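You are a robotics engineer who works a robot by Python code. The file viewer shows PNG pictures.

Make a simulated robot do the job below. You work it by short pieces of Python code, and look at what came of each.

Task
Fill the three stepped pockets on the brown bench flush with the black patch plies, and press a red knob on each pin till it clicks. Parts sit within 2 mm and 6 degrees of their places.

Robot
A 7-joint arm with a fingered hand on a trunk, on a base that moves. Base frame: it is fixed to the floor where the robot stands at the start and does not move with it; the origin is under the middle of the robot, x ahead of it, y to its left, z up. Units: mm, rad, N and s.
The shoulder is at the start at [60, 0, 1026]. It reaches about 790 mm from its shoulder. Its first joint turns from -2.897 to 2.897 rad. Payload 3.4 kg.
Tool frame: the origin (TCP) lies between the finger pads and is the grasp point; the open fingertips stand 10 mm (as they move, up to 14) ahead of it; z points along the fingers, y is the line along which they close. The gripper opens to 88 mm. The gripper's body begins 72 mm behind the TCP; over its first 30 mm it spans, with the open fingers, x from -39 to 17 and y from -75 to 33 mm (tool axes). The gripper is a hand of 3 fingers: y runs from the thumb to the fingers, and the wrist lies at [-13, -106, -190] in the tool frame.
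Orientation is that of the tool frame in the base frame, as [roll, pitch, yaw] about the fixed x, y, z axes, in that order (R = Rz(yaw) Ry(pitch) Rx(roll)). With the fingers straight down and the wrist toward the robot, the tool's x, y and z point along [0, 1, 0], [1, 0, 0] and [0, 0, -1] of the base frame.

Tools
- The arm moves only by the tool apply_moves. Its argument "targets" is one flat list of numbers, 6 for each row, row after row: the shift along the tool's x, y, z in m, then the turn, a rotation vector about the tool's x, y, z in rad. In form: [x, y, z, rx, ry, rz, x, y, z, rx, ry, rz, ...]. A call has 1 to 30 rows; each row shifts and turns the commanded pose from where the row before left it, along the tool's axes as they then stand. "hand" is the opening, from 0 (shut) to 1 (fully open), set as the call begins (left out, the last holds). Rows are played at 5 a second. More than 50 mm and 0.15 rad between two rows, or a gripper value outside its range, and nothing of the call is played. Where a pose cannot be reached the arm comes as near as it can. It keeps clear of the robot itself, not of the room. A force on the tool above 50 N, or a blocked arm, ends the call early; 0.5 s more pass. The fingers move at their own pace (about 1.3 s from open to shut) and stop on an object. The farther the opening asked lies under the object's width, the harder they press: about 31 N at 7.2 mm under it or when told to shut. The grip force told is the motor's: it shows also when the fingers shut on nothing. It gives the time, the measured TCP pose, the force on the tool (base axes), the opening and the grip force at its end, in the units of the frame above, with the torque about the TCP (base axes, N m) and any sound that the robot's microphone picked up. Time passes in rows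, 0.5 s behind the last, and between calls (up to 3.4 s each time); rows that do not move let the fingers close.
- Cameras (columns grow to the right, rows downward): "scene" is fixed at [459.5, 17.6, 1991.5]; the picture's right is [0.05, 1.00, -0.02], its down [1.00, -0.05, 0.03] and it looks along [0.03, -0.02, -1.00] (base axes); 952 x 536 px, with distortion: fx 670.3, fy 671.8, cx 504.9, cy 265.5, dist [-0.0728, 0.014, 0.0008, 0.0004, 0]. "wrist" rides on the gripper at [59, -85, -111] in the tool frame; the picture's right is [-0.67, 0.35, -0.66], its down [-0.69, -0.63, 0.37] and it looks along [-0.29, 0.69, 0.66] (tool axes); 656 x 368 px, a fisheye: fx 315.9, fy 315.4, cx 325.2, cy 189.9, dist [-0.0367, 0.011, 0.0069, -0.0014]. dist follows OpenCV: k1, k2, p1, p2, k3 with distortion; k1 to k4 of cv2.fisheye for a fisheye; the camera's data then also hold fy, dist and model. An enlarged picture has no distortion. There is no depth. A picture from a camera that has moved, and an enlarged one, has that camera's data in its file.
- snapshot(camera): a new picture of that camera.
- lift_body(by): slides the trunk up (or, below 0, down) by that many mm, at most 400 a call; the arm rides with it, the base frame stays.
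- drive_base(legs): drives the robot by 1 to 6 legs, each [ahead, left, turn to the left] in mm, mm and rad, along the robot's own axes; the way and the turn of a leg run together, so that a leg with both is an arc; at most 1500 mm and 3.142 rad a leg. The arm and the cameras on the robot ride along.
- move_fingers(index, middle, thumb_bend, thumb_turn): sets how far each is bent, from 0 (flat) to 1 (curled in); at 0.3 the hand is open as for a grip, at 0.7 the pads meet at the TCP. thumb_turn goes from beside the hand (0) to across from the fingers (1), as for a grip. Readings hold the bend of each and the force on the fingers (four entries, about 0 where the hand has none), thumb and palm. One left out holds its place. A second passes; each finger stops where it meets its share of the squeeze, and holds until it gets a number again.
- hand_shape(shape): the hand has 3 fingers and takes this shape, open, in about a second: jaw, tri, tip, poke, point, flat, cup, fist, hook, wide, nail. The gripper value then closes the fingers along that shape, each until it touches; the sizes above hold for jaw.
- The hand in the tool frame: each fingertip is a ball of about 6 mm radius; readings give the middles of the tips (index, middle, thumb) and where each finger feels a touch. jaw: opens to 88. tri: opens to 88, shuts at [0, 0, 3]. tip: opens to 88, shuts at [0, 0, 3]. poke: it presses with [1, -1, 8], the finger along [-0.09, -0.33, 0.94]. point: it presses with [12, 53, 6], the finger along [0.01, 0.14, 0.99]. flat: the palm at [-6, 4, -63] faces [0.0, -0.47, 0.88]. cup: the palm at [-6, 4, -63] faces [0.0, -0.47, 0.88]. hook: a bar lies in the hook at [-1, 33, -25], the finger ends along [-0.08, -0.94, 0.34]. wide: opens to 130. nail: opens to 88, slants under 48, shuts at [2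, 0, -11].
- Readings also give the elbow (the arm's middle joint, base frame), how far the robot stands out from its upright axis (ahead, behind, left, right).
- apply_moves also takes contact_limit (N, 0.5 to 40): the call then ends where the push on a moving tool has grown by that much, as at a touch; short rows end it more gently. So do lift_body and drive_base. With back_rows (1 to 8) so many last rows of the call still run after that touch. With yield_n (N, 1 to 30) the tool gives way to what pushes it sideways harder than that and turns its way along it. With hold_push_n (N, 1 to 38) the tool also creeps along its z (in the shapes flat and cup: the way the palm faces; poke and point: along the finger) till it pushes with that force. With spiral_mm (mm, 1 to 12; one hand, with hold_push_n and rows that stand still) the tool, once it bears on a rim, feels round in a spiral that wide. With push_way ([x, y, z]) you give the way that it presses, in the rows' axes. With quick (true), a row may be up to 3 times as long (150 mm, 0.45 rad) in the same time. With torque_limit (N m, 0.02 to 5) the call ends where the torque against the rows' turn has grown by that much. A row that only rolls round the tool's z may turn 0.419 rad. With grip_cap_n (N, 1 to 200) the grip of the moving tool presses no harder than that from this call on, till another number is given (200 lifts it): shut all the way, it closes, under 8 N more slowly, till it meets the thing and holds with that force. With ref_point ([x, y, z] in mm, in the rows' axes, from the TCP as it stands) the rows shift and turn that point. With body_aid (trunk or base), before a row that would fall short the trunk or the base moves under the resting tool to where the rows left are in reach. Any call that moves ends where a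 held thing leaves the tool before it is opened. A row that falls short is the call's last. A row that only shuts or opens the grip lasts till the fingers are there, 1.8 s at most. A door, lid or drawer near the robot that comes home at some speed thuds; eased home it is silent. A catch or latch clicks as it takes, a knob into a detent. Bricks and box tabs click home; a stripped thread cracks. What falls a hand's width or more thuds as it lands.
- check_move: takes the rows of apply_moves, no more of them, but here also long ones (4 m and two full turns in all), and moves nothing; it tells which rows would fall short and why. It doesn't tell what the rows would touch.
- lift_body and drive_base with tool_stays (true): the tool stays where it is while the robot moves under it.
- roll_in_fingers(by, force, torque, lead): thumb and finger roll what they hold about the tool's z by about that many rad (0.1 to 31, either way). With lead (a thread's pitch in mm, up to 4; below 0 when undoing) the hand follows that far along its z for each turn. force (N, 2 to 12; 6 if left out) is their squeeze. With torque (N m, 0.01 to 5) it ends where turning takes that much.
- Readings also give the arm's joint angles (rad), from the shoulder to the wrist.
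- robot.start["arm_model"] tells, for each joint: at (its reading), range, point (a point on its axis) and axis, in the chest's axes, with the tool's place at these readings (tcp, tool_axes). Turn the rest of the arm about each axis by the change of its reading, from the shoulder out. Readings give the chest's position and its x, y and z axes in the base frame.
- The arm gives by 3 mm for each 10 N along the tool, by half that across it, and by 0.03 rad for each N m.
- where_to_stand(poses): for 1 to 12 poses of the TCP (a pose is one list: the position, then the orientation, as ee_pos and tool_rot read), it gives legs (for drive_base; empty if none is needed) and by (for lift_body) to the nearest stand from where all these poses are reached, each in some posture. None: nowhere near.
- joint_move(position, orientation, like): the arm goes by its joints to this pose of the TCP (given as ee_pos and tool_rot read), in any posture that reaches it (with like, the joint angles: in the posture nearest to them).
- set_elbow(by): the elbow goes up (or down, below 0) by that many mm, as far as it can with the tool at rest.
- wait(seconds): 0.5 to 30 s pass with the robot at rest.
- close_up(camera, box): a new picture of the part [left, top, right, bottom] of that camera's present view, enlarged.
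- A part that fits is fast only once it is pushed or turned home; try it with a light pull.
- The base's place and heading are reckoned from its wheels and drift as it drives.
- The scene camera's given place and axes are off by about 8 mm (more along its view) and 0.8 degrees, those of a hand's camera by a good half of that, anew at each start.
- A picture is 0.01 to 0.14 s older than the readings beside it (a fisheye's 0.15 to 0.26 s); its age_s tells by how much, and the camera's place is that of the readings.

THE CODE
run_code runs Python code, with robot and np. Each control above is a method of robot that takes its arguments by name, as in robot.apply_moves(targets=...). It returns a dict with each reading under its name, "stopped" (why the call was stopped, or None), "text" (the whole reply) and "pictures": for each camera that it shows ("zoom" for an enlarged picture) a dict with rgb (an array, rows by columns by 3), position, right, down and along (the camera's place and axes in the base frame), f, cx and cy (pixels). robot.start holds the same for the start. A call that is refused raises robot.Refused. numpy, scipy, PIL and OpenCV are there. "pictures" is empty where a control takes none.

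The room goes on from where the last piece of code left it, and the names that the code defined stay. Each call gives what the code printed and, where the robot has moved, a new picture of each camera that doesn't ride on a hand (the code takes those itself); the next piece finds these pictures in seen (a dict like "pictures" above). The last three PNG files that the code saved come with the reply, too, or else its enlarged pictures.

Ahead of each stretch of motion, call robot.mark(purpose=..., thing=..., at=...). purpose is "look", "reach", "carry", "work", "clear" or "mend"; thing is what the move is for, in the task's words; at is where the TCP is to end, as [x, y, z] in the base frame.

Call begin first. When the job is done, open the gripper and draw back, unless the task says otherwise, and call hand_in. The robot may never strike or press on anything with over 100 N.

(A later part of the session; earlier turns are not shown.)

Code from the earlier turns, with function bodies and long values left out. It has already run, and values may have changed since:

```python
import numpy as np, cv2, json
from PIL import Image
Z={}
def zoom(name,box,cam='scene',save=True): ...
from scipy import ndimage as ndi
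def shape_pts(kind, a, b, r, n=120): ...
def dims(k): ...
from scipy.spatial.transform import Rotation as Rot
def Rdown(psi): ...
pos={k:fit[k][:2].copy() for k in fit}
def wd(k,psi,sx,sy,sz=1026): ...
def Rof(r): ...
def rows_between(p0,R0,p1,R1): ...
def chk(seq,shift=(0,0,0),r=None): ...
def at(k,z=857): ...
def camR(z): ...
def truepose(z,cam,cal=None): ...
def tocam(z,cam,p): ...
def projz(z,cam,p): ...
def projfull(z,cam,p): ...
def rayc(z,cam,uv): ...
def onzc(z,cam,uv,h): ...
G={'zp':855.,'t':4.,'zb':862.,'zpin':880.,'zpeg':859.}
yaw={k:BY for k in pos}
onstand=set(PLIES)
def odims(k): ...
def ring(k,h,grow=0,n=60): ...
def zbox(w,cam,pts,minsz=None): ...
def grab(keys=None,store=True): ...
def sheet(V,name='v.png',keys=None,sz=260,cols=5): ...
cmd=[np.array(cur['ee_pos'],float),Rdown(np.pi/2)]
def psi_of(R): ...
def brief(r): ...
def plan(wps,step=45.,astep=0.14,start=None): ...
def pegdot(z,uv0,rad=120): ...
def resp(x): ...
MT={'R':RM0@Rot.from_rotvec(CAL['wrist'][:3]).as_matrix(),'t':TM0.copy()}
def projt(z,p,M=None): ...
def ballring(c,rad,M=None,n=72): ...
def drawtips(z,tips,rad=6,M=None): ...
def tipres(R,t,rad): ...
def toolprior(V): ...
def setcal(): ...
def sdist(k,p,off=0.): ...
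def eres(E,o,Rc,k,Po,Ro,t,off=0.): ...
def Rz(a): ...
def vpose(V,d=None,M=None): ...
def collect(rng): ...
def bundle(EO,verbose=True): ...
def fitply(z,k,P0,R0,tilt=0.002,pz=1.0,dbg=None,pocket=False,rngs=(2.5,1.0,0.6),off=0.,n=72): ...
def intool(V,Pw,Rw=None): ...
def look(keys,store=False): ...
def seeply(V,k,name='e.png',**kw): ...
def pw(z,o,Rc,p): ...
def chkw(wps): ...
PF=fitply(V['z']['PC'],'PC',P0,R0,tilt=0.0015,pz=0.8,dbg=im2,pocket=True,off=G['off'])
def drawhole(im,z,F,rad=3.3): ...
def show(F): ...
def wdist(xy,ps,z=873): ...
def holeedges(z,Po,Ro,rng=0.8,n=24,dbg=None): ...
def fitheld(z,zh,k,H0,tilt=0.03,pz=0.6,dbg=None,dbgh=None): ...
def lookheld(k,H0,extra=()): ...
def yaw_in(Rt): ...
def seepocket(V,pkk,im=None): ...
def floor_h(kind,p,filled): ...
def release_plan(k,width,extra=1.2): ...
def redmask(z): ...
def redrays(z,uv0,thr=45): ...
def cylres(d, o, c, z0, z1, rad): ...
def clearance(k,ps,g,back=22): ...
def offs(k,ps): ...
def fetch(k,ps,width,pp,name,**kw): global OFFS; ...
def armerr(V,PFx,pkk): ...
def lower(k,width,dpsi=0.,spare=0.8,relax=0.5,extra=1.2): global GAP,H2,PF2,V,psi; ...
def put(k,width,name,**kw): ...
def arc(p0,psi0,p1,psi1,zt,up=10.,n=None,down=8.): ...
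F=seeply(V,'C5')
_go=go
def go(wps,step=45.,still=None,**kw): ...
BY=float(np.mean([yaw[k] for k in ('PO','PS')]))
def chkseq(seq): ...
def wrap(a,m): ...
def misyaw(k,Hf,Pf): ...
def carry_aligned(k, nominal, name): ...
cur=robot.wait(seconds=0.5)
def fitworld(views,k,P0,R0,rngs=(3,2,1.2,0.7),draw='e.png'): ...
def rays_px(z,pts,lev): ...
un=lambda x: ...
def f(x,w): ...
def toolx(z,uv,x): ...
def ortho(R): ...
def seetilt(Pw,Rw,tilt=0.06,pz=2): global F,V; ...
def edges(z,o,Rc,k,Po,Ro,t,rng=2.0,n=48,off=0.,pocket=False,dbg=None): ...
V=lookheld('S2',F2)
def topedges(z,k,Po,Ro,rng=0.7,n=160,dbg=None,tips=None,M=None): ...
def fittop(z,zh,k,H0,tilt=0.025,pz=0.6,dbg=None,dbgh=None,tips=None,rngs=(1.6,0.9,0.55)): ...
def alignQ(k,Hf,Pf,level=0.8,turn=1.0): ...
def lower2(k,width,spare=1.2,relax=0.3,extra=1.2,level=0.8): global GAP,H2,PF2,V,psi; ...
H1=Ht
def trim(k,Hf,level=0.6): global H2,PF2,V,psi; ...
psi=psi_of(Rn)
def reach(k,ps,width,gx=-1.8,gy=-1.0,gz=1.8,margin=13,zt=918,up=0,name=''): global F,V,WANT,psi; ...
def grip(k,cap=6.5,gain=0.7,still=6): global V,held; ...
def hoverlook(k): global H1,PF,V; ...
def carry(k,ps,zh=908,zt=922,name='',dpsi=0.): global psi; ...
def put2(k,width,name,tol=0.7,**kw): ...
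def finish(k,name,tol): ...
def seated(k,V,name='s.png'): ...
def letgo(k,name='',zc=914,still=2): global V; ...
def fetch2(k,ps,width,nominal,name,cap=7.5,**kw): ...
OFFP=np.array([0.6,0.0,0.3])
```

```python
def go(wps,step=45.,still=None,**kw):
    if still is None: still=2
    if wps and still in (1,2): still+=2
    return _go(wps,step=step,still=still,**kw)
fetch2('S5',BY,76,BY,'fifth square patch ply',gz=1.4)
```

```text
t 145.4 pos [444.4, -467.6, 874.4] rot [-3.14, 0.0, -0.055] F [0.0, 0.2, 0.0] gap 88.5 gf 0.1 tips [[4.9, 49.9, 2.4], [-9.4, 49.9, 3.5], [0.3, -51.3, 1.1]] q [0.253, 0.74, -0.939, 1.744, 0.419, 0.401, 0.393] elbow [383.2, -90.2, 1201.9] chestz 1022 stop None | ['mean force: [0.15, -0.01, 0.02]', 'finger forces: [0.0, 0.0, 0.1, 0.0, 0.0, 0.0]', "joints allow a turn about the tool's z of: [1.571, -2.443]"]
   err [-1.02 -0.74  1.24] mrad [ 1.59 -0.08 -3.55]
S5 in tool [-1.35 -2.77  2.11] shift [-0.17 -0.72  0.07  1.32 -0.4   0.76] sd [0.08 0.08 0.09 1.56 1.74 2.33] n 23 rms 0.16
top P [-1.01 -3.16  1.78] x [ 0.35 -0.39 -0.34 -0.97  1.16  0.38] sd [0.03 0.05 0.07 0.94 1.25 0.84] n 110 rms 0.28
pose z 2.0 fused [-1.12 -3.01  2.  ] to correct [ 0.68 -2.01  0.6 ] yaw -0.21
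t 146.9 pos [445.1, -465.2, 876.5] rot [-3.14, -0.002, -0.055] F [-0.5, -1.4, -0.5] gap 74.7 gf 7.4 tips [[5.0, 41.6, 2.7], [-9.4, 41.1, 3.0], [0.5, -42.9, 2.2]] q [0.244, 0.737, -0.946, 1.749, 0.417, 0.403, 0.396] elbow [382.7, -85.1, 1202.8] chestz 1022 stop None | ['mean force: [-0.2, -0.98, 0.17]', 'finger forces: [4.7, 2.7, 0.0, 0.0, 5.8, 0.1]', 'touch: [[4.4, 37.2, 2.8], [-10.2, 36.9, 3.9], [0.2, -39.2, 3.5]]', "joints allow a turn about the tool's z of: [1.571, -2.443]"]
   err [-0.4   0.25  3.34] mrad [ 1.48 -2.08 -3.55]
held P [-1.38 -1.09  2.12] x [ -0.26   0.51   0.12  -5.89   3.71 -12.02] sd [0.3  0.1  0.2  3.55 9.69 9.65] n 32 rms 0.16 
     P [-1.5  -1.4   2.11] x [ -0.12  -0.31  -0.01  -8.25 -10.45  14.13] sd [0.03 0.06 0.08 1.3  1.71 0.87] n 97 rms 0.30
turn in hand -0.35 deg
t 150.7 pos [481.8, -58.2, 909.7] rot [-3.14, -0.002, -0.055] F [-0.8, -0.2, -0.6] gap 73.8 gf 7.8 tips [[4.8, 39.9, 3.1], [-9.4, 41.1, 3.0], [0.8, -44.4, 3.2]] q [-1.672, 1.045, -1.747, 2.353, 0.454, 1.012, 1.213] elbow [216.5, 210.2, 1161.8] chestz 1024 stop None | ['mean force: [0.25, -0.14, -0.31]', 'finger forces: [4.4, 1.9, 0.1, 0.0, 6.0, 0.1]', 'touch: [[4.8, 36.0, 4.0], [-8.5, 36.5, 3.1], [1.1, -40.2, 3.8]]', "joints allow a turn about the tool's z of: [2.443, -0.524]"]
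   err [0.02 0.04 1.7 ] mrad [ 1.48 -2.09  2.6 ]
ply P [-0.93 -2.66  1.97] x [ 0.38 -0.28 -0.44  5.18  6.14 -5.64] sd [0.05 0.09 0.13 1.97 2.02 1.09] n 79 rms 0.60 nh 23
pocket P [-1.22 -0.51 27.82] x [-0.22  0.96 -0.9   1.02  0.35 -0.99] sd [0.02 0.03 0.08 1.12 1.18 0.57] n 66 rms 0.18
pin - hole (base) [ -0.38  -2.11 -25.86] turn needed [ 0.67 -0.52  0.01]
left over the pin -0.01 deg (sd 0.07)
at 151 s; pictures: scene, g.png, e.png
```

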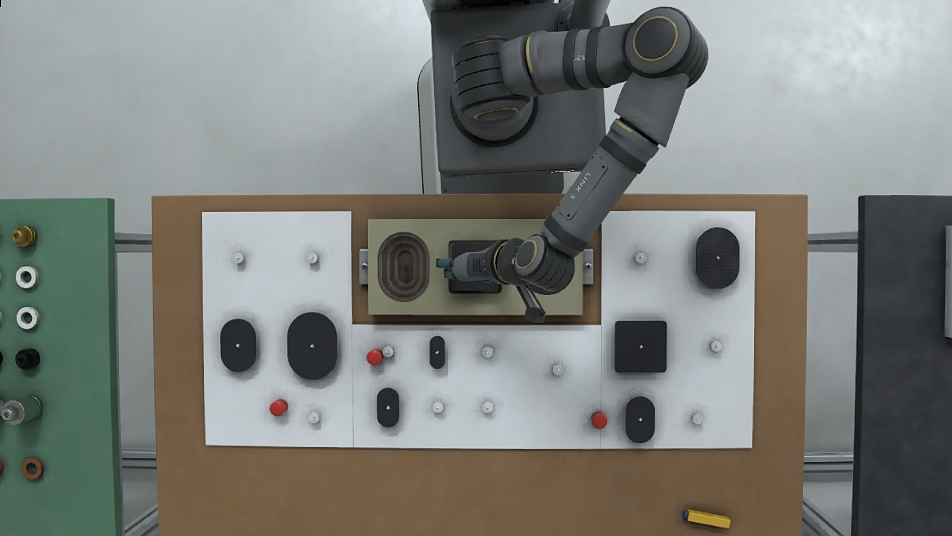

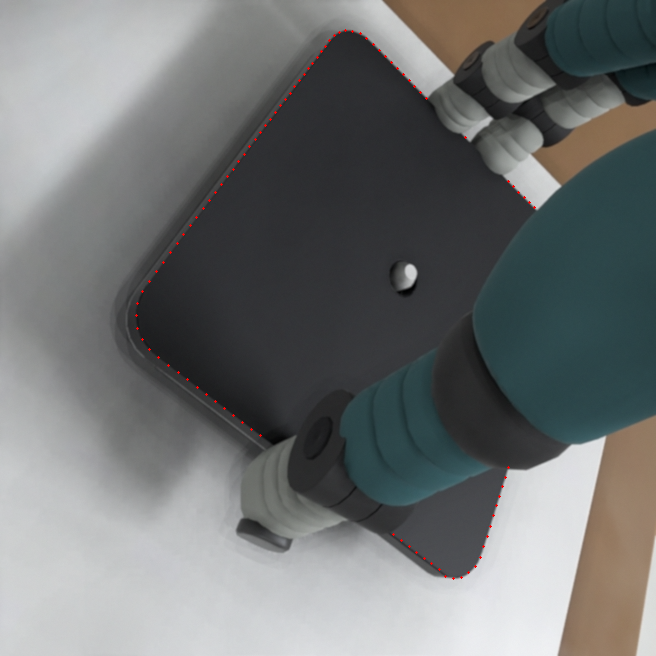

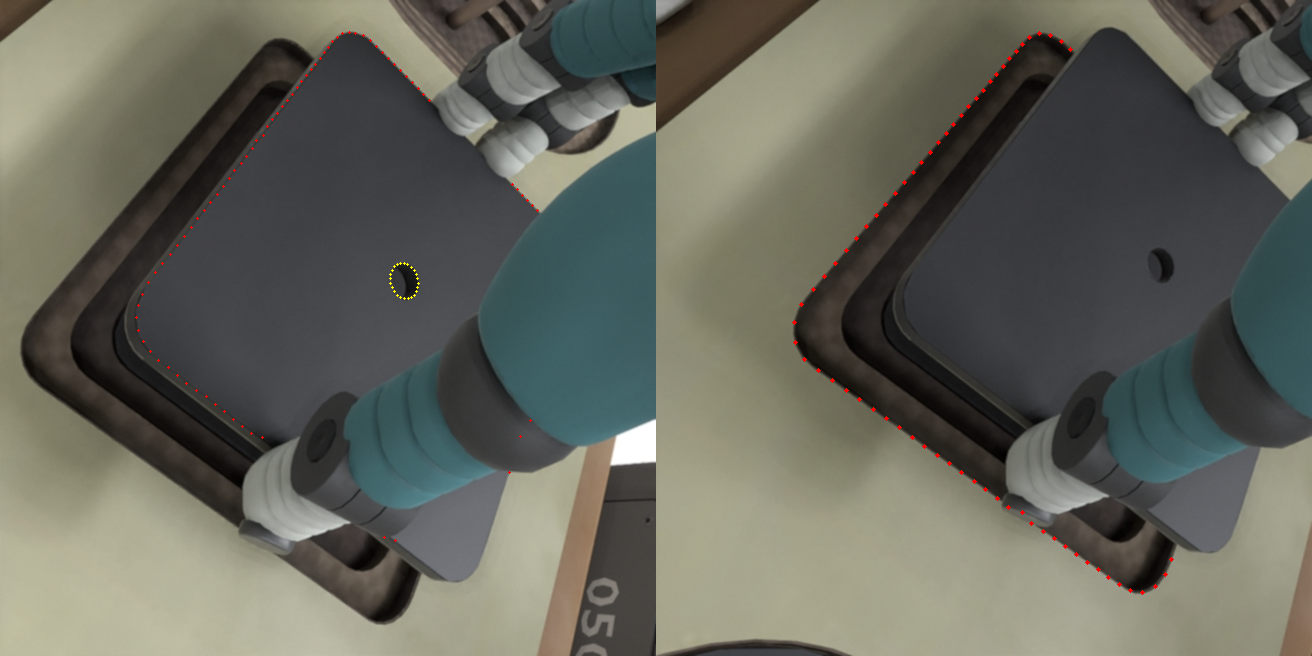

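```python
def topedges(z,k,Po,Ro,rng=0.7,n=160,dbg=None,tips=None,M=None):
    a,b,r=dims(k);p,nn=shape_pts('',a,b,r-1e-6,n)
    rgb=z['rgb'].astype(float);Hh,Ww=rgb.shape[:2];out=[]
    P3=np.c_[p,np.zeros(n)]@Ro.T+Po;N3=np.c_[nn,np.zeros(n)]@Ro.T;T3=np.c_[-nn[:,1],nn[:,0],np.zeros(n)]@Ro.T
    uv=projt(z,P3);tg=projt(z,P3+0.1*T3)-uv;tg/=np.linalg.norm(tg,axis=1)[:,None]
    nv=np.c_[tg[:,1],-tg[:,0]];ou=projt(z,P3+0.1*N3)-uv;nv*=np.sign((nv*ou).sum(1))[:,None]
    c=(P3-MT['t'])@MT['R']
    for i in range(n):
        if tips is not None:
            dr=(P3[i]-MT['t']);dr/=np.linalg.norm(dr)
            if min(np.linalg.norm(np.cross(np.array(t)-MT['t'],dr))-rd for t,rd in zip(tips,(6.3,6.3,8.)))<0: continue
        L=max(rng*z['f']/c[i,2],3.);s=np.arange(-L-8,L+8.01,0.25);q=uv[i]+s[:,None]*nv[i]
        if q.min()<5 or q[:,0].max()>Ww-6 or q[:,1].max()>Hh-6: continue
        v=np.array([np.mean([ndi.map_coordinates(rgb[...,ch],(q+j*tg[i]).T[::-1],order=1) for j in(-3,-1.5,0,1.5,3)],0) for ch in range(3)])
        ci=v[:,:16].mean(1)
        if ci.mean()>145 or ci[0]-ci[2]>1 or ci[1]-ci[0]>8 or np.abs(v[:,:16]-ci[:,None]).max()>(5 if k!='O5' else 14): continue
        dv=ndi.gaussian_filter1d(v,4,axis=1,order=1)*4
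        d=np.sqrt(dv.mean(0)**2+4*(dv[0]-dv[2])**2);d[:30]=0;d[-30:]=0
        th=max(1.1 if k!='O5' else 2.5,0.3*d.max())
        js=[j for j in range(31,len(s)-31) if d[j]>=th and d[j]>=d[j-1] and d[j]>d[j+1]]
        if not js: continue
        j=js[0];co=v[:,min(j+20,len(s)-1)]
        if co[1]-co[0]>20: continue
        dj=0.5*(d[j-1]-d[j+1])/(d[j-1]-2*d[j]+d[j+1]-1e-12);e=uv[i]+(s[j]+0.25*dj)*nv[i]
        out.append([(e[0]-z['cx'])/z['f'],(e[1]-z['cy'])/z['f'],1,0])
        if dbg is not None: cv2.circle(dbg,(int(round(e[0])),int(round(e[1]))),1,(255,0,0),-1)
    out=np.array(out).reshape(-1,4);out[:,:3]/=np.linalg.norm(out[:,:3],axis=1)[:,None];return out
H1=fittop(V['z']['S5'],V['hole'],'S5',H1,tips=cur['fingertips'],rngs=(0.9,0.55));print(show(H1),np.degrees(alignQ('S5',H1,PF)[1]))
put2('S5',76,'fifth square patch ply',tol=0.45,level=0.5,spare=0.6)
```

```text
P [-1.04 -2.37  2.39] x [-0.11  0.29  0.42 -4.26 -1.62  2.61] sd [0.04 0.05 0.08 1.43 1.9  1.03] n 96 rms 0.66 [ 0.92 -0.61  0.16]
turn by (deg, tool axes) [ 0.92 -0.61  0.16]
gap 83.1 tcp over block 10.2
t 152.3 pos [482.3, -59.9, 893.3] rot [3.139, -0.001, -0.061] F [-0.3, 0.1, -0.8] gap 73.7 gf 7.5 tips [[4.5, 39.8, 3.9], [-9.4, 41.1, 3.0], [0.8, -44.4, 3.2]] q [-1.642, 1.049, -1.684, 2.367, 0.485, 0.969, 1.232] elbow [223.4, 213.9, 1158.0] chestz 1024 stop None | ['mean force: [-0.38, 0.58, -0.3]', 'finger forces: [4.2, 1.6, 0.1, 0.1, 6.3, 0.0]', 'touch: [[5.3, 36.0, 4.7], [-9.1, 35.9, 2.8], [1.0, -39.6, 3.4]]', "joints allow a turn about the tool's z of: [2.443, -0.349]"]
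   err [ 0.87 -0.14  1.65] mrad [-2.65 -0.84 -0.65]
pocket P [-1.5  -2.8  10.54] x [ 0.27  0.76 -1.26 -0.12  1.06 -0.38] sd [0.02 0.03 0.06 1.1  1.04 0.53] n 71 rms 0.33
ply P [-1.1  -2.63  2.35] x [-0.06 -0.26 -0.04  3.01 15.93 -0.79] sd [0.03 0.05 0.07 1.36 1.78 0.86] n 96 rms 0.38 left (deg) [ 0.82  0.25 -0.41]
arm err S5 [0.35 0.88 1.07] [0.85 0.14 0.15]
t 153.9 pos [482.4, -60.0, 893.3] rot [3.139, -0.001, -0.061] F [-0.4, 0.2, -0.3] gap 79.8 gf 0.0 tips [[4.8, 46.9, 2.9], [-8.8, 47.2, 2.8], [1.0, -48.2, 2.1]] q [-1.642, 1.049, -1.684, 2.367, 0.485, 0.969, 1.23] elbow [223.4, 213.9, 1158.0] chestz 1024 stop None | ['mean force: [-0.02, 0.2, -0.08]', 'finger forces: [0.1, 0.0, 0.0, 0.0, 0.0, 0.0]', "joints allow a turn about the tool's z of: [2.443, -0.349]"]
   err [ 0.97 -0.24  1.65] mrad [-2.65 -0.84 -0.65]
t 155.1 pos [482.1, -60.9, 914.3] rot [3.139, -0.001, -0.061] F [0.5, 0.0, 0.8] gap 79.7 gf 0.0 tips [[4.8, 46.9, 2.9], [-8.8, 47.2, 2.8], [-0.2, -47.5, 2.4]] q [-1.667, 1.044, -1.765, 2.346, 0.443, 1.025, 1.21] elbow [220.5, 214.5, 1159.2] chestz 1024 stop None | ['mean force: [-0.17, -0.01, 0.09]', 'finger forces: [0.1, 0.1, 0.0, 0.0, 0.0, 0.0]', "joints allow a turn about the tool's z of: [2.443, -0.524]"]
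   err [ 0.67 -1.14  0.3 ] mrad [-2.65 -0.84 -0.65]
rim P [-1.35 -3.47 33.01] x [ 0.13  0.88 -0.33  0.86  1.13 -0.23] sd [0.02 0.03 0.07 0.96 1.29 0.59] n 95 rms 0.20
ply against its place, if flush: shift [-0.19 -0.66  0.01] turn -0.04 n 116 rms 0.19
at 155 s; pictures: scene, d.png, s.png
```

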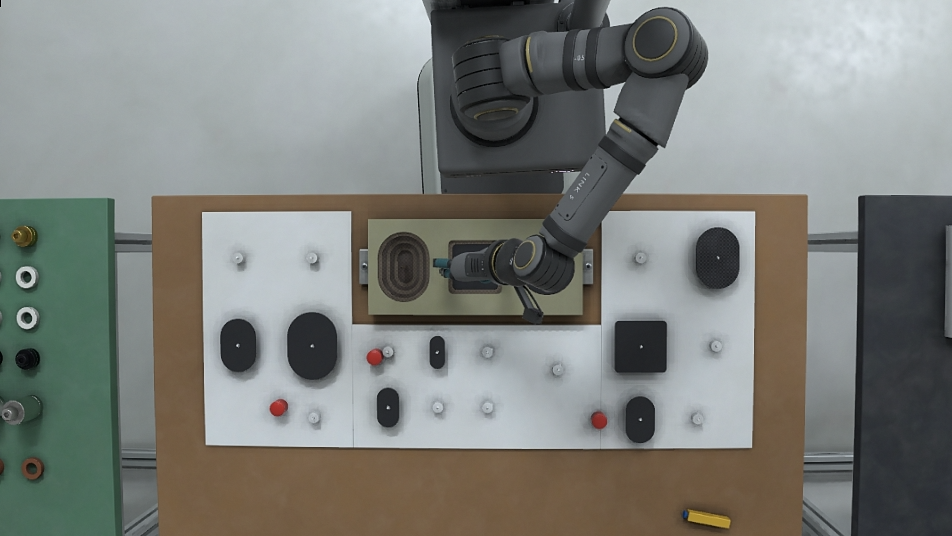

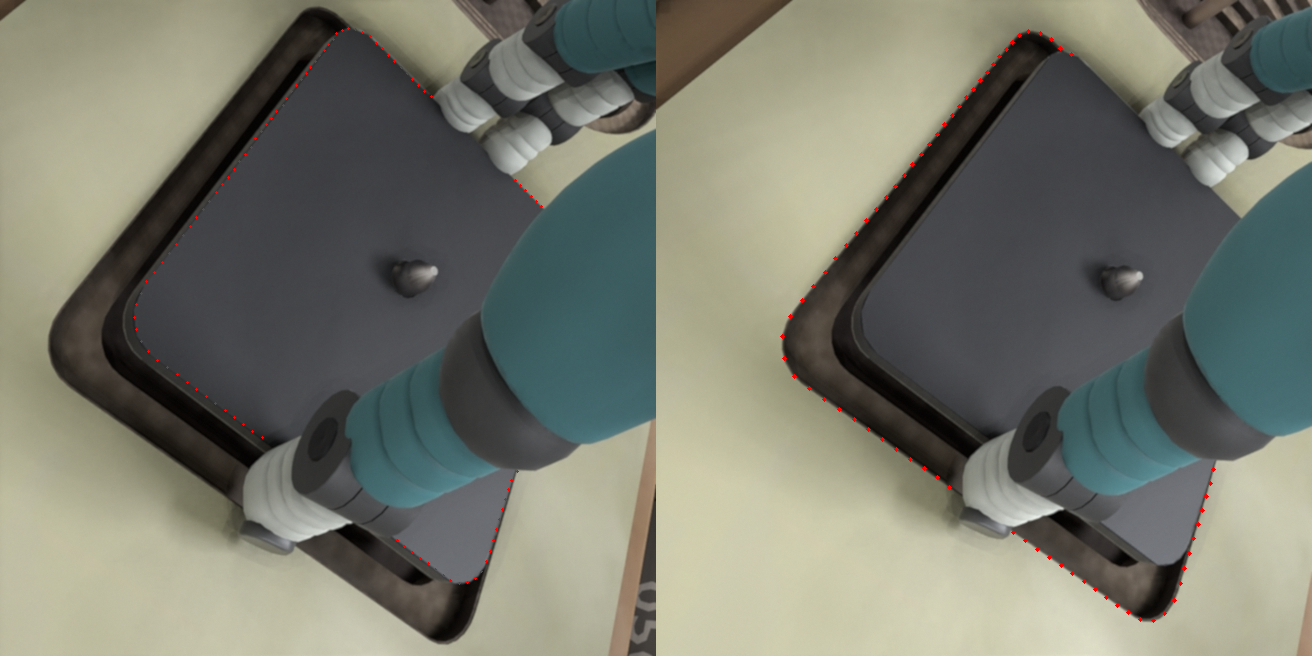

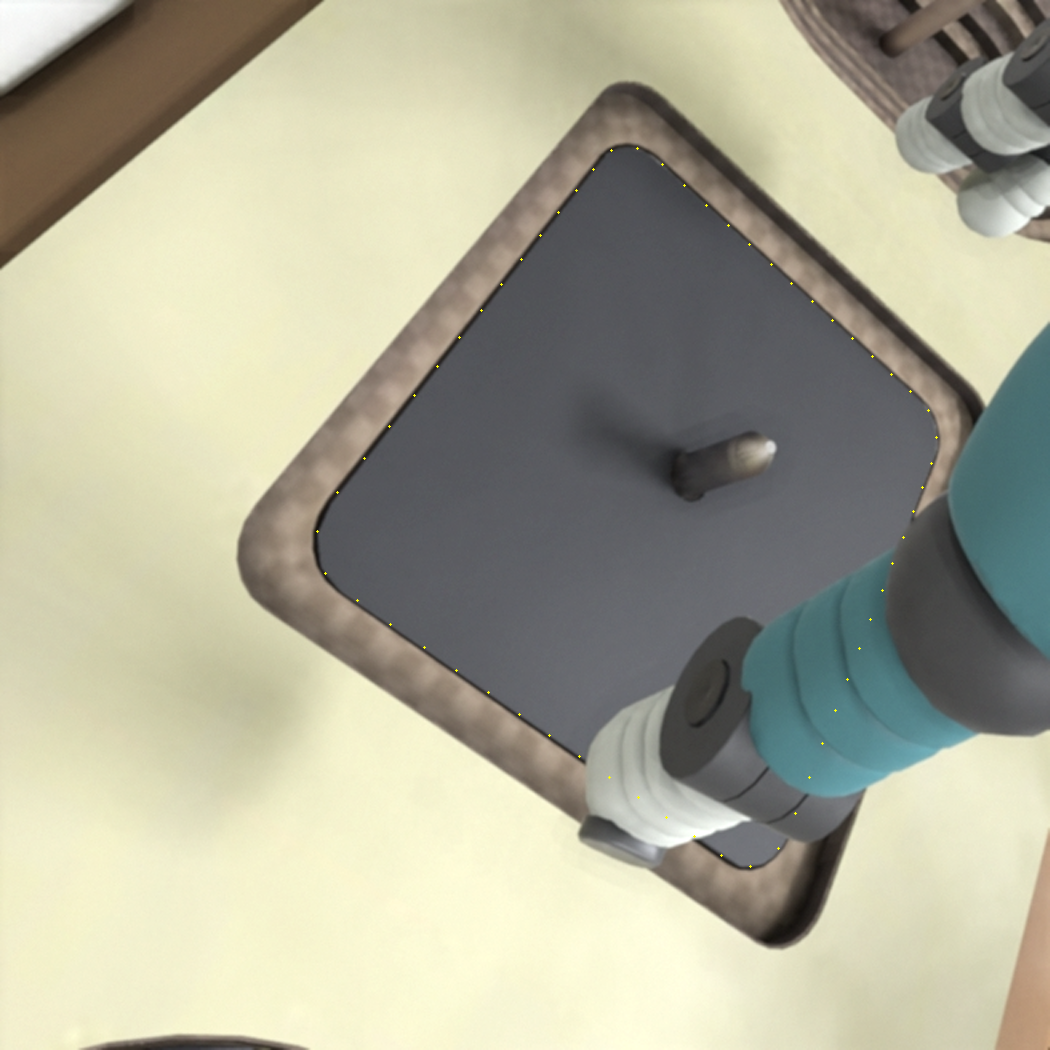

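```python
fetch2('S6',BY,88,BY,'largest square patch ply',gz=0.3,margin=12)
```

```text
t 158.2 pos [631.7, 214.2, 873.3] rot [3.14, 0.001, -0.049] F [0.3, -0.2, -0.7] gap 97.5 gf 0.0 tips [[4.9, 52.6, 1.1], [-9.3, 56.3, -0.4], [0.3, -55.6, -2.3]] q [-1.197, 1.36, -1.353, 0.99, 0.654, 1.693, 1.841] elbow [330.8, 214.1, 1072.3] chestz 1024 stop None | ['mean force: [-0.23, 0.18, 0.1]', 'finger forces: [0.0, 0.0, 0.0, 0.1, 0.0, 0.1]', "joints allow a turn about the tool's z of: [0.349, -4.538]"]
   err [ 0.1  -0.94  0.65] mrad [-1.54  1.08  2.45]
S6 in tool [-0.89 -1.07  0.42] shift [ 0.59  1.35 -0.81  0.17 -0.1   0.17] sd [0.1  0.1  0.09 1.63 1.89 2.33] n 21 rms 0.13
top P [-0.71 -1.31  0.23] x [ 0.18 -0.24 -0.2  -0.52  1.09 -1.2 ] sd [0.02 0.04 0.06 0.85 1.09 0.62] n 113 rms 0.18
pose z 1.2 fused [-1.   -0.92  0.78] to correct [0.8  0.08 0.48] yaw 0.18
t 160.0 pos [630.9, 214.8, 872.9] rot [3.14, 0.001, -0.049] F [0.8, -2.6, 1.9] gap 83.5 gf 7.5 tips [[5.1, 46.4, 3.0], [-9.4, 46.5, 3.7], [0.6, -50.5, 1.1]] q [-1.199, 1.358, -1.353, 0.991, 0.653, 1.693, 1.84] elbow [330.9, 213.3, 1073.0] chestz 1024 stop None | ['mean force: [-0.05, -0.78, 1.07]', 'finger forces: [6.1, 4.5, 0.0, 0.0, 8.2, 0.1]', 'touch: [[5.4, 41.7, 1.4], [-8.7, 41.5, 2.8], [-0.5, -46.3, 1.9]]', "joints allow a turn about the tool's z of: [0.349, -4.538]"]
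   err [-0.7  -0.34  0.25] mrad [-1.54  1.08  2.45]
held P [-0.87 -2.53  1.06] x [ 0.13 -1.61  0.28 -7.78  6.99 12.52] sd [0.27 0.13 0.12 4.5  7.66 8.3 ] n 35 rms 0.14 
     P [-0.82 -2.8   0.94] x [ 0.05 -0.26 -0.11 -3.02 -2.12  3.31] sd [0.03 0.04 0.07 1.18 1.46 0.61] n 106 rms 0.19
turn in hand -0.73 deg
t 161.1 pos [629.2, 211.1, 892.8] rot [3.138, 0.003, -0.049] F [1.0, -0.8, -0.2] gap 72.8 gf 7.5 tips [[4.2, 34.2, 4.8], [-8.9, 37.6, 3.9], [0.9, -33.7, 4.9]] q [-1.208, 1.316, -1.358, 1.009, 0.618, 1.709, 1.82] elbow [324.6, 212.8, 1084.8] chestz 1025 stop stopped in row 4: the held thing left the tool; the commanded pose is now the measured one | ['finger forces: [0.1, 0.1, 0.0, 0.0, 0.1, 0.0]', "joints allow a turn about the tool's z of: [0.349, -4.538]", 'stopped in row 4: the held thing left the tool; the commanded pose is now the measured one']
   err [148.19 270.7  -15.2 ] mrad [-3.42  3.2  15.29]
Traceback (most recent call last):
  File "code44", line 6, in carry_aligned
    carry(k,nominal+m,name=name)
    ~~~~~^^^^^^^^^^^^^^^^^^^^^^^
  File "code64", line 43, in carry
    hoverlook(k)
    ~~~~~~~~~^^^
  File "code64", line 30, in hoverlook
    im1=V['z'][k]['rgb'].copy();im3=V['hole']['rgb'].copy();H1=fittop(V['z'][k],V['hole'],k,h,dbg=im1,dbgh=im3,tips=cur['fingertips'],rngs=(1.4,0.8,0.55));print('ply',show(H1),'nh',H1['nh']);drawhole(im1,V['z'][k],H1)
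                                                                                                                                                                       ~~~~^^^^
  File "code25", line 38, in show
    return 'P %s x %s sd %s n %d rms %.2f'%(F['P'],F['x'],F['sd'],F['n'],F['rms'])
                                            ~^^^^^
TypeError: 'NoneType' object is not subscriptable
at 162 s; pictures: scene, e.png, g.png
```

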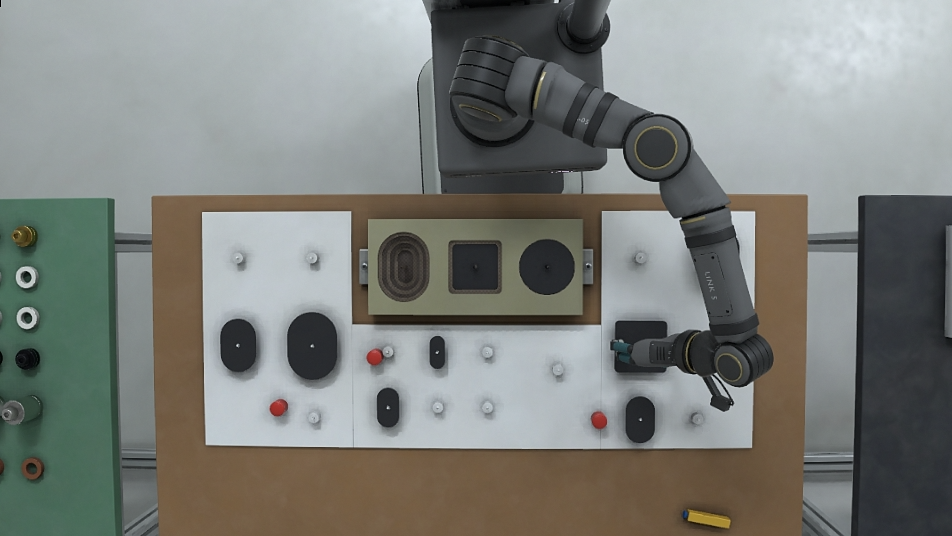

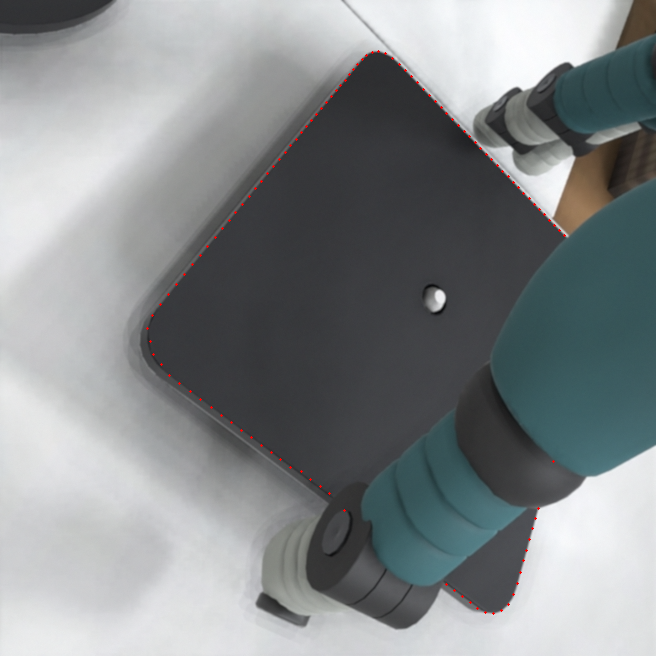

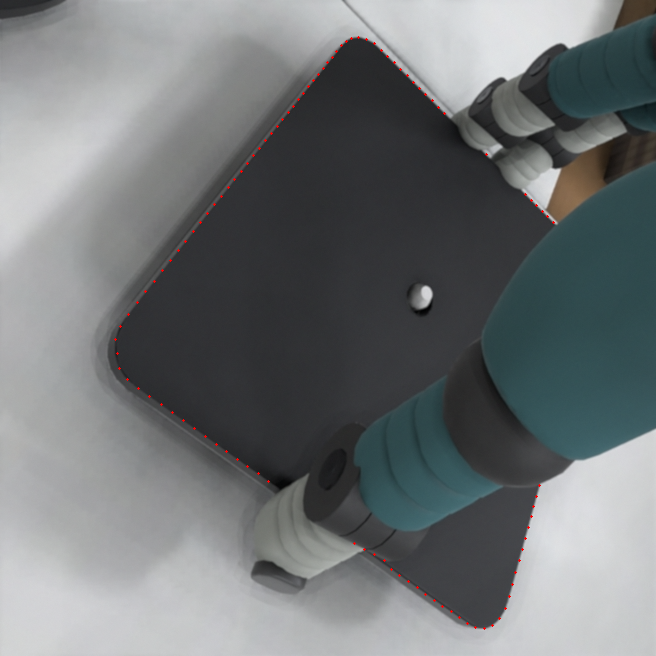

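```python
onstand.add('S6');psi=BY
cmd=[np.array(cur['ee_pos'],float),Rof(cur)]
zoom('m1',[562,302,720,391]);
V=look(['S6']);Image.fromarray(V['z']['S6']['rgb']).save('e.png')
z=Z['m1'];o,Rc=truepose(z,'scene')
Pw,Rw=fitworld([(z,o,Rc,2e-4)],'S6',np.r_[pos['S6'],G['zp']],Rz(yaw['S6']),draw='f.png');print(pos['S6'],np.degrees(np.arctan2(Rw[1,0],Rw[0,0])))
P0,R0=intool(V,np.r_[pos['S6'],G['zp']],Rz(yaw['S6']));T=fittop(V['z']['S6'],None,'S6',dict(P=P0,R=R0),tilt=0.03,pz=3,rngs=(4,2.5,1.5,0.8));print(show(T),T['R'].T)
```

```text
P [630.7  216.52 869.48] normal [-0.01  0.02  1.  ] tilt 1.1 axes [ 1.   -0.06  0.01] [ 0.06  1.   -0.02] sd [0.12 0.15 0.87 6.88 6.98 1.39] [102]
[630.55 216.03] -3.6559388750447996
P [ 0.55 -5.11 20.21] x [ -0.55   0.59  -0.95  -2.31   1.67 -10.68] sd [0.03 0.04 0.08 1.54 1.78 0.65] n 122 rms 0.13 [[ 1.    0.01  0.  ]
 [ 0.01 -1.   -0.  ]
 [ 0.    0.   -1.  ]]
at 163 s; pictures: m1.png, e.png, f.png
```

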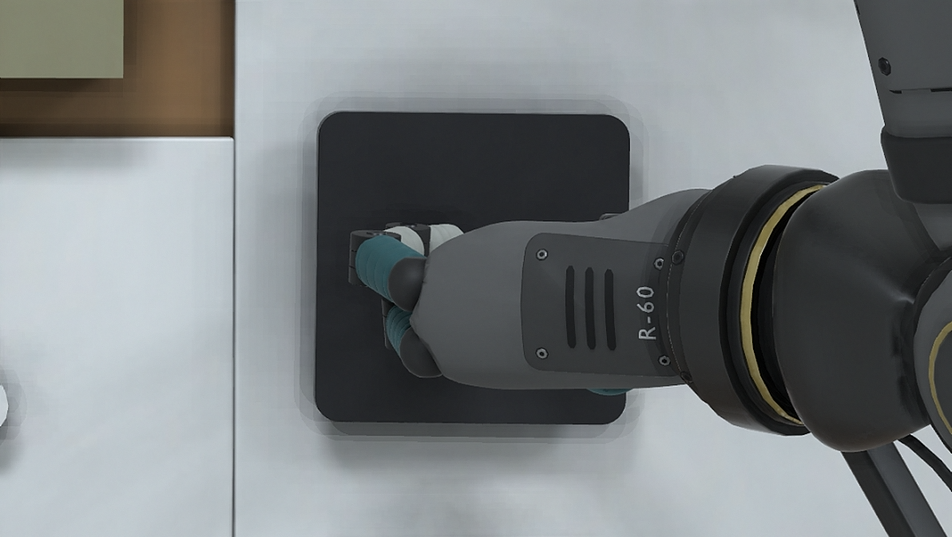

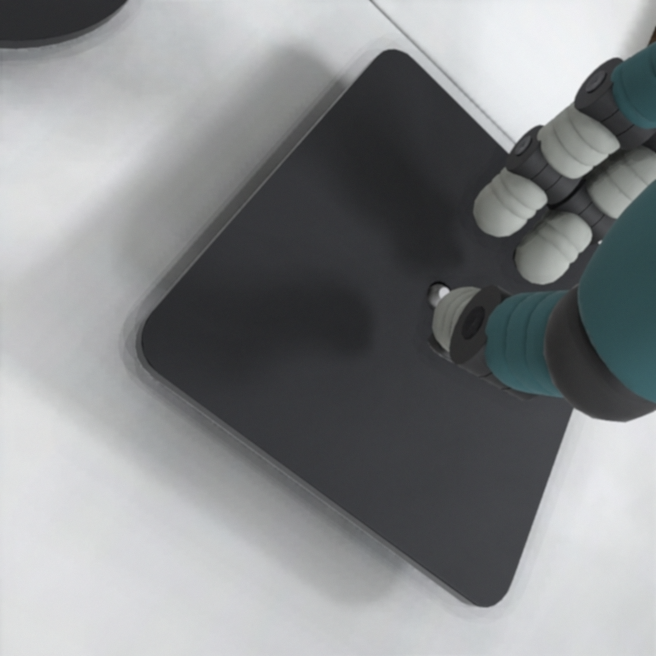

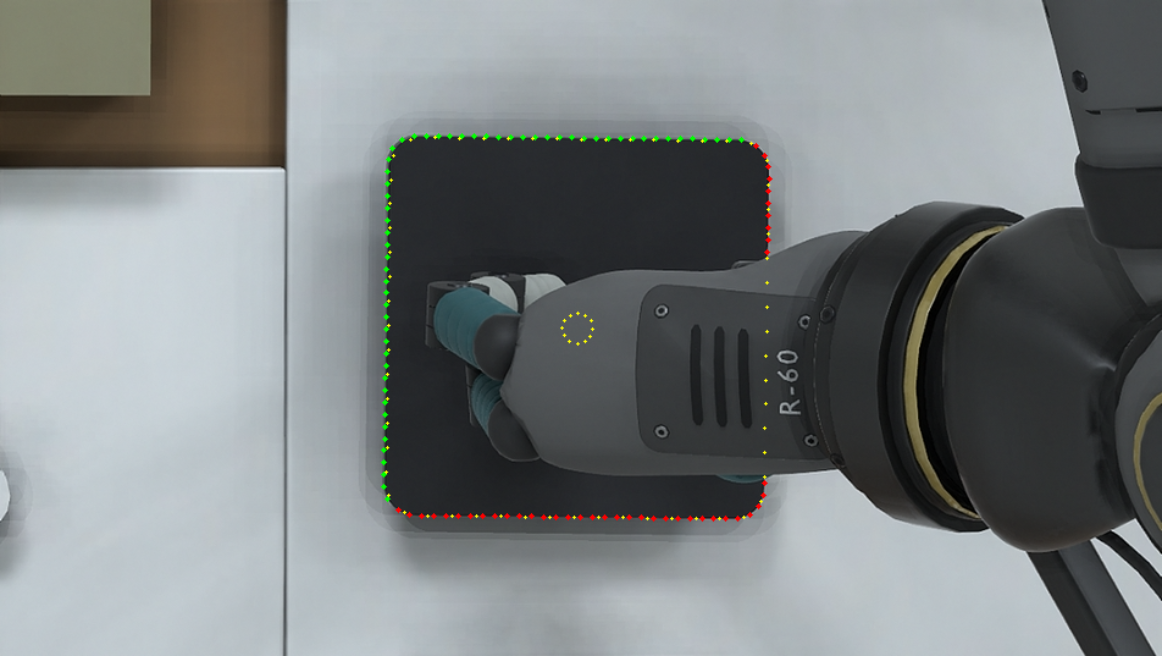

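```python
k='S6';Qt=Rot.from_rotvec([-0.019,0,yaw_in(T['R'])]).as_matrix();Rn=cmd[1]@Qt
WANT=np.array([-1.8,-2.3,-0.1])
tgt=cmd[0]+cmd[1]@T['P']-Rn@WANT;print(tgt)
robot.mark(purpose='mend',thing='largest square patch ply',at=[float(x) for x in tgt])
go([(*tgt[:2],cmd[0][2],Rn,0.9),(*(tgt+[0,0,8]),Rn,7),(*tgt,Rn,4)],hand=102/130,still=4)
yaw['S6']=np.radians(-3.65)
V=look([k]);P0,R0=intool(V,np.r_[pos[k],G['zp']],Rz(yaw[k]));im=V['z'][k]['rgb'].copy()
F=fittop(V['z'][k],None,k,dict(P=P0,R=R0),tilt=0.005,pz=1.5,dbg=im,rngs=(3,1.5,0.8,0.6));print(show(F),P0,F['R'].T);Image.fromarray(im).save('e.png')
```

```text
[631.59 213.7  872.51]
t 166.0 pos [631.1, 213.9, 871.4] rot [3.121, -0.001, -0.057] F [0.1, -0.2, 1.3] gap 101.5 gf 0.1 tips [[4.8, 55.8, -1.2], [-9.2, 57.1, -0.8], [0.3, -57.0, -1.8]] q [-1.183, 1.36, -1.332, 0.965, 0.627, 1.705, 1.864] elbow [333.1, 212.1, 1071.1] chestz 1025 stop None | ['mean force: [0.06, 0.04, 0.04]', 'finger forces: [0.1, 0.0, 0.1, 0.0, 0.0, 0.0]', "joints allow a turn about the tool's z of: [0.349, -4.538]"]
   err [-0.49  0.2  -1.11] mrad [ 1.81 -3.94  5.17]
P [-1.3  -2.38 -1.26] x [-0.7   0.6  -1.28 -1.43  1.41  1.89] sd [0.03 0.05 0.07 1.03 1.4  0.65] n 115 rms 0.25 [-0.6  -2.99  0.02] [[ 1.    0.    0.  ]
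 [ 0.   -1.   -0.02]
 [ 0.    0.02 -1.  ]]
at 166 s; pictures: scene, e.png
```

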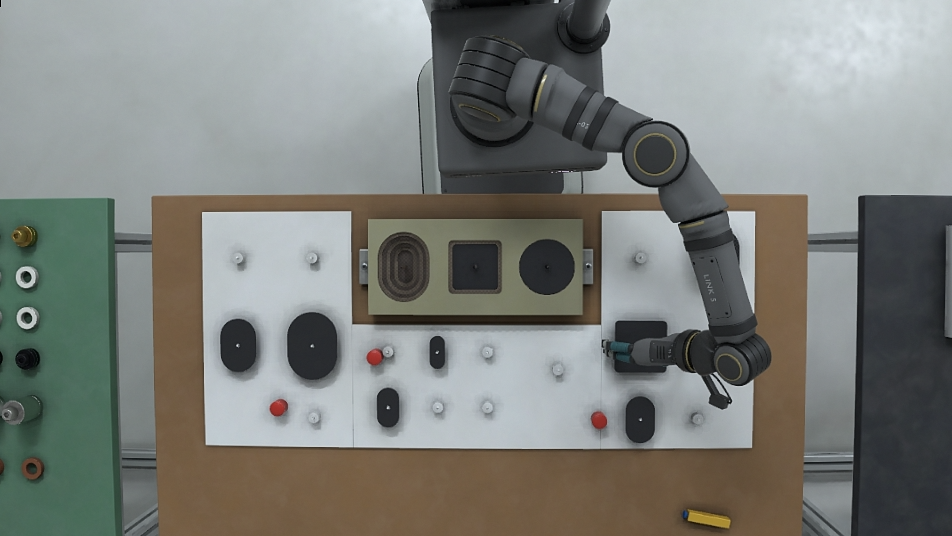

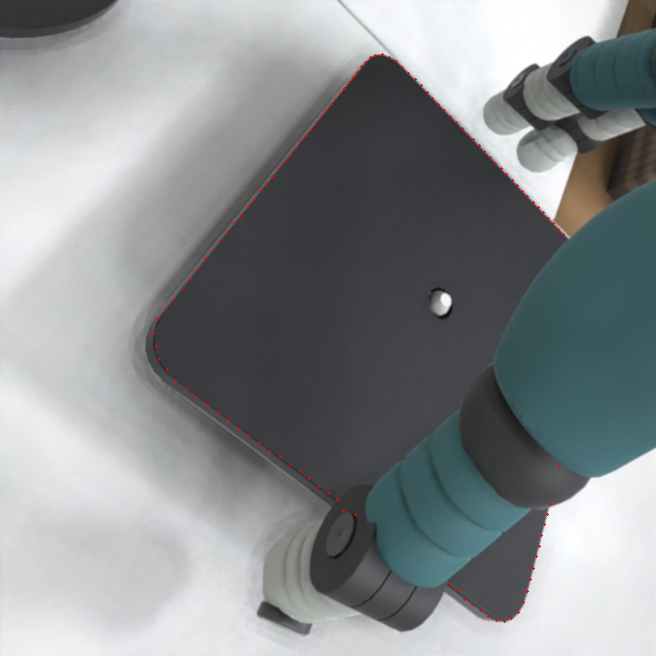

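```python
go([],still=6,hand=0.0,grip_cap_n=7.5)
V=lookheld(k,F);im=V['z'][k]['rgb'].copy()
held=fittop(V['z'][k],None,k,F,tilt=0.02,pz=0.8,dbg=im,tips=cur['fingertips'],rngs=(2.5,1.2,0.6));print(show(held),held['R'].T);Image.fromarray(im).save('g.png')
assert cur['gripper_force']>5 and 75<cur['finger_gap']<91 and held['n']>60
def carry3(k,nominal,name,zh=909,zt=922,cap=None,level=1.0,slow=True):
    """like carry, but keeps the held ply level and square to its pocket"""
    global psi
    pkk='P'+k[0];Rn0=Rdown(nominal)
    Q,rv=alignQ(k,held,dict(R=Rn0.T@Rz(yaw[pkk])),0.0);Rn=Rn0@Q;ps=psi_of(Rn);print('in hand',np.degrees(rv))
    Tl=Rdown(psi_of(cmd[1])).T@cmd[1]      # keep the present tip of the hand
    tgt=np.r_[pos[pkk],zh]-Rdown(ps)@Tl@np.r_[held['P'][:2],0]-np.r_[OFFP[:2],0]
    w=arc(cmd[0],psi_of(cmd[1]),tgt,ps,zt,up=10,down=6)
    wps=([(*(cmd[0]+[0,0,2.5]),cmd[1]),(*(cmd[0]+[0,0,5.5]),cmd[1])] if slow else [])+[(*x[:3],Rdown(x[3])@Tl,49.5) for x in w]
    c=chkw(wps)
    if not c.startswith('every row'): print(c);raise RuntimeError('reach')
    robot.mark(purpose='carry',thing=name,at=[float(tgt[0]),float(tgt[1]),885.])
    r=go(wps,still=4,**({'grip_cap_n':cap} if cap else {}));psi=ps
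    if r['stopped']: raise RuntimeError(r['stopped'])
    onstand.discard(k);hoverlook(k)
carry3('S6',BY,'largest square patch ply',cap=9)
```

```text
t 168.2 pos [632.3, 214.1, 870.9] rot [3.121, -0.003, -0.057] F [0.7, -0.1, 2.5] gap 84.8 gf 7.6 tips [[4.6, 46.7, 3.4], [-9.2, 47.4, 3.0], [-0.2, -49.6, 1.0]] q [-1.185, 1.358, -1.332, 0.965, 0.625, 1.705, 1.864] elbow [333.1, 207.4, 1072.3] chestz 1025 stop None | ['mean force: [0.22, 0.1, 1.27]', 'finger forces: [5.3, 2.4, 0.1, 0.0, 7.5, 0.0]', 'touch: [[5.8, 43.0, 1.3], [-9.4, 43.4, 2.3], [0.7, -44.9, 0.1]]', "joints allow a turn about the tool's z of: [0.349, -4.538]"]
   err [ 0.71  0.4  -1.61] mrad [ 1.69 -5.94  5.18]
P [-1.3  -1.88 -0.16] x [ 0.    0.51  1.1  -3.6   2.99  5.09] sd [0.03 0.04 0.07 1.11 1.43 0.64] n 105 rms 0.18 [[ 1.   -0.    0.  ]
 [-0.   -1.   -0.02]
 [ 0.    0.02 -1.  ]]
in hand [-0.92  0.28  0.07]
t 171.5 pos [483.2, -60.8, 909.7] rot [3.121, -0.003, -0.057] F [0.2, 0.1, -0.8] gap 84.4 gf 9.1 tips [[4.6, 46.7, 3.4], [-9.2, 47.4, 3.0], [-0.1, -49.0, 2.0]] q [-1.672, 1.037, -1.733, 2.349, 0.422, 1.0, 1.248] elbow [215.4, 209.8, 1163.6] chestz 1024 stop None | ['mean force: [0.25, 0.09, -0.54]', 'finger forces: [4.8, 3.0, 0.1, 0.1, 7.7, 0.0]', 'touch: [[5.1, 43.1, 1.9], [-9.8, 42.7, 3.0], [0.4, -45.2, 1.9]]', "joints allow a turn about the tool's z of: [2.443, -0.524]"]
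   err [ 1.63 -2.11  0.66] mrad [ 1.72 -5.93 -4.41]
ply P [-1.48 -1.63  1.05] x [ -0.13   0.41   0.75  -9.28  45.68 -46.13] sd [0.03 0.04 0.06 1.2  1.67 0.74] n 107 rms 0.37 nh 20
pocket P [-1.69 -3.63 26.83] x [ 0.9   0.76 -1.74 -0.44 -0.46 -0.31] sd [0.02 0.03 0.11 1.27 1.21 0.56] n 59 rms 0.19
pin - hole (base) [ -0.08   1.45 -25.81] turn needed [ 1.12  3.49 -0.2 ]
at 172 s; pictures: scene, g.png, e.png
```

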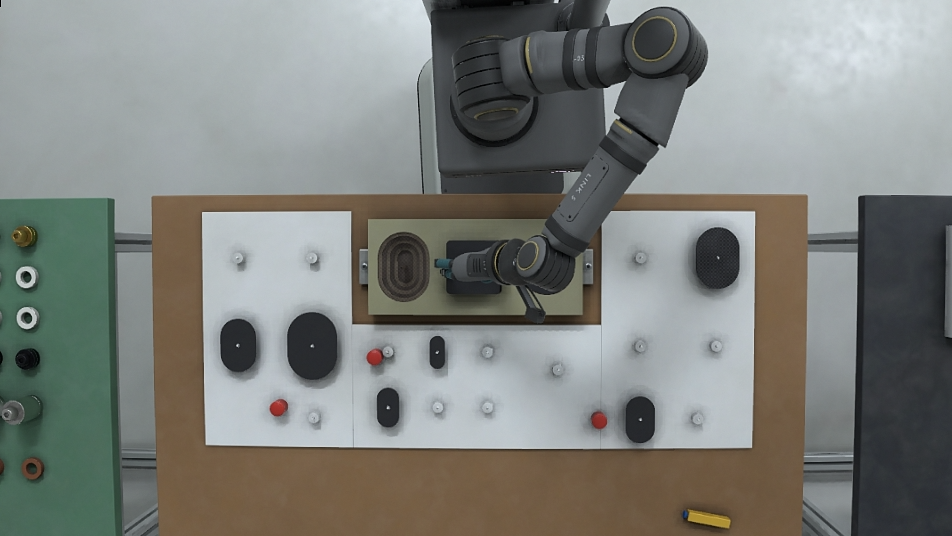

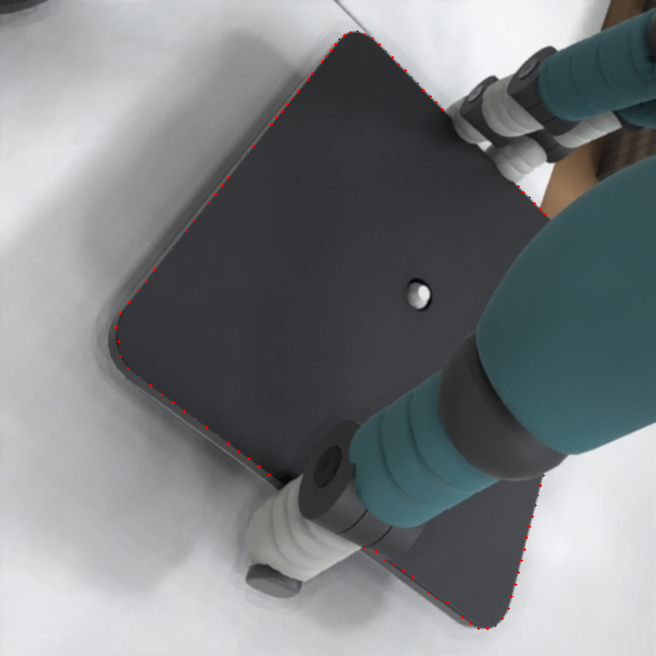

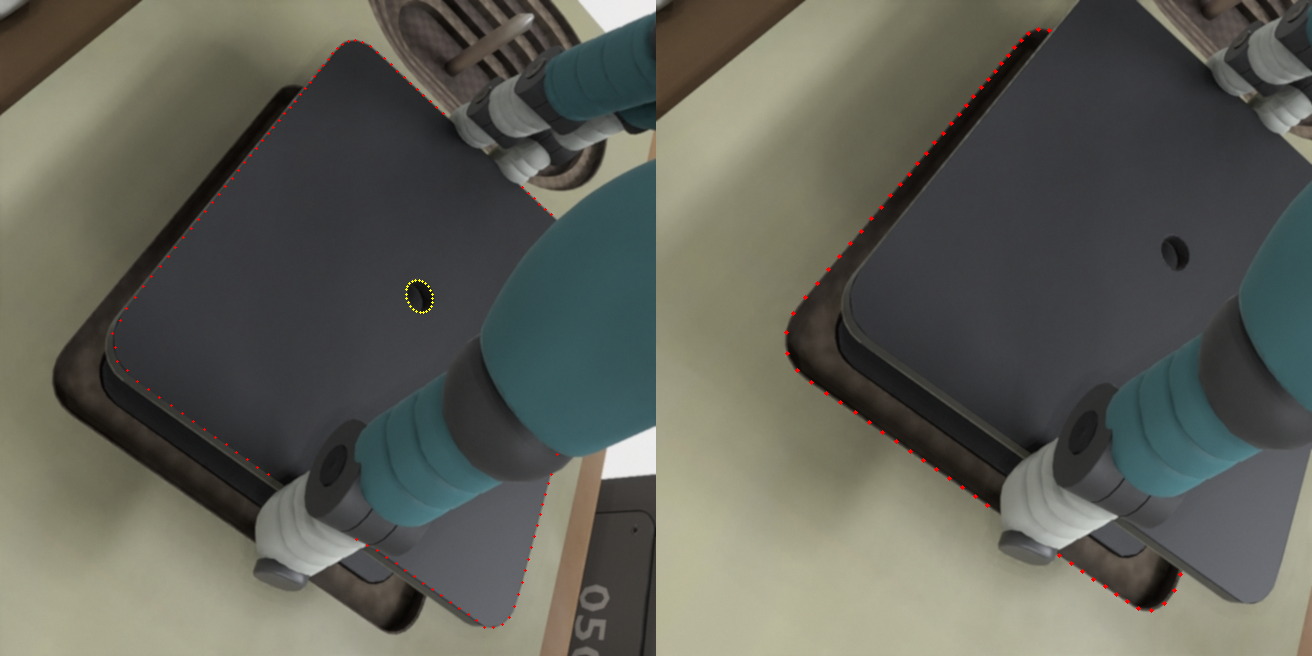

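```python
put2('S6',88,'largest square patch ply',tol=0.4,level=0.8,spare=0.5)
```

```text
turn by (deg, tool axes) [ 1.12  3.49 -0.2 ]
gap 93.7 tcp over block 9.5
t 173.4 pos [482.9, -58.0, 891.7] rot [3.134, -0.045, -0.047] F [0.2, 1.3, 0.9] gap 84.2 gf 9.7 tips [[4.6, 46.7, 3.4], [-10.7, 46.9, 3.2], [-0.1, -49.0, 2.0]] q [-1.693, 1.035, -1.698, 2.407, 0.476, 0.915, 1.265] elbow [213.7, 211.1, 1159.5] chestz 1024 stop stopped in row 7: the force on the tool changed by as much as was asked; the commanded pose now lies on the row's line, as far along as the tool got | ['mean force: [0.96, 1.49, 4.18]', 'finger forces: [4.7, 4.5, 0.1, 0.1, 7.6, 0.0]', 'touch: [[4.8, 43.0, 2.0], [-11.1, 45.7, 6.2], [-0.4, -45.1, 2.2]]', "joints allow a turn about the tool's z of: [2.618, -0.349]", "stopped in row 7: the force on the tool changed by as much as was asked; the commanded pose now lies on the row's line, as far along as the tool got"]
   err [ 1.36 -0.4   0.87] mrad [-0.41  0.86  1.37]
pocket P [-1.53 -1.92  9.49] x [ 0.78  0.41 -1.31  0.52  0.38  0.04] sd [0.04 0.06 0.19 1.39 1.36 0.73] n 38 rms 0.30
ply P [-0.76 -1.92  0.8 ] x [ 0.72 -0.29 -0.25  3.3   5.78 -1.2 ] sd [0.03 0.05 0.08 1.58 2.32 0.94] n 107 rms 0.44 left (deg) [0.14 1.26 0.22]
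arm err S6 [ 0.86 -1.2  -0.89] [ 0.43 -1.05 -0.02]
Traceback (most recent call last):
  File "code79", line 1, in <module>
    put2('S6',88,'largest square patch ply',tol=0.4,level=0.8,spare=0.5)
    ~~~~^^^^^^^^^^^^^^^^^^^^^^^^^^^^^^^^^^^^^^^^^^^^^^^^^^^^^^^^^^^^^^^^
  File "code69", line 3, in put2
    assert r['stopped'] is None and np.linalg.norm(r['force'])<4.5
           ^^^^^^^^^^^^^^^^^^^^^^^^^^^^^^^^^^^^^^^^^^^^^^^^^^^^^^^
AssertionError
at 173 s; pictures: scene, d.png
```

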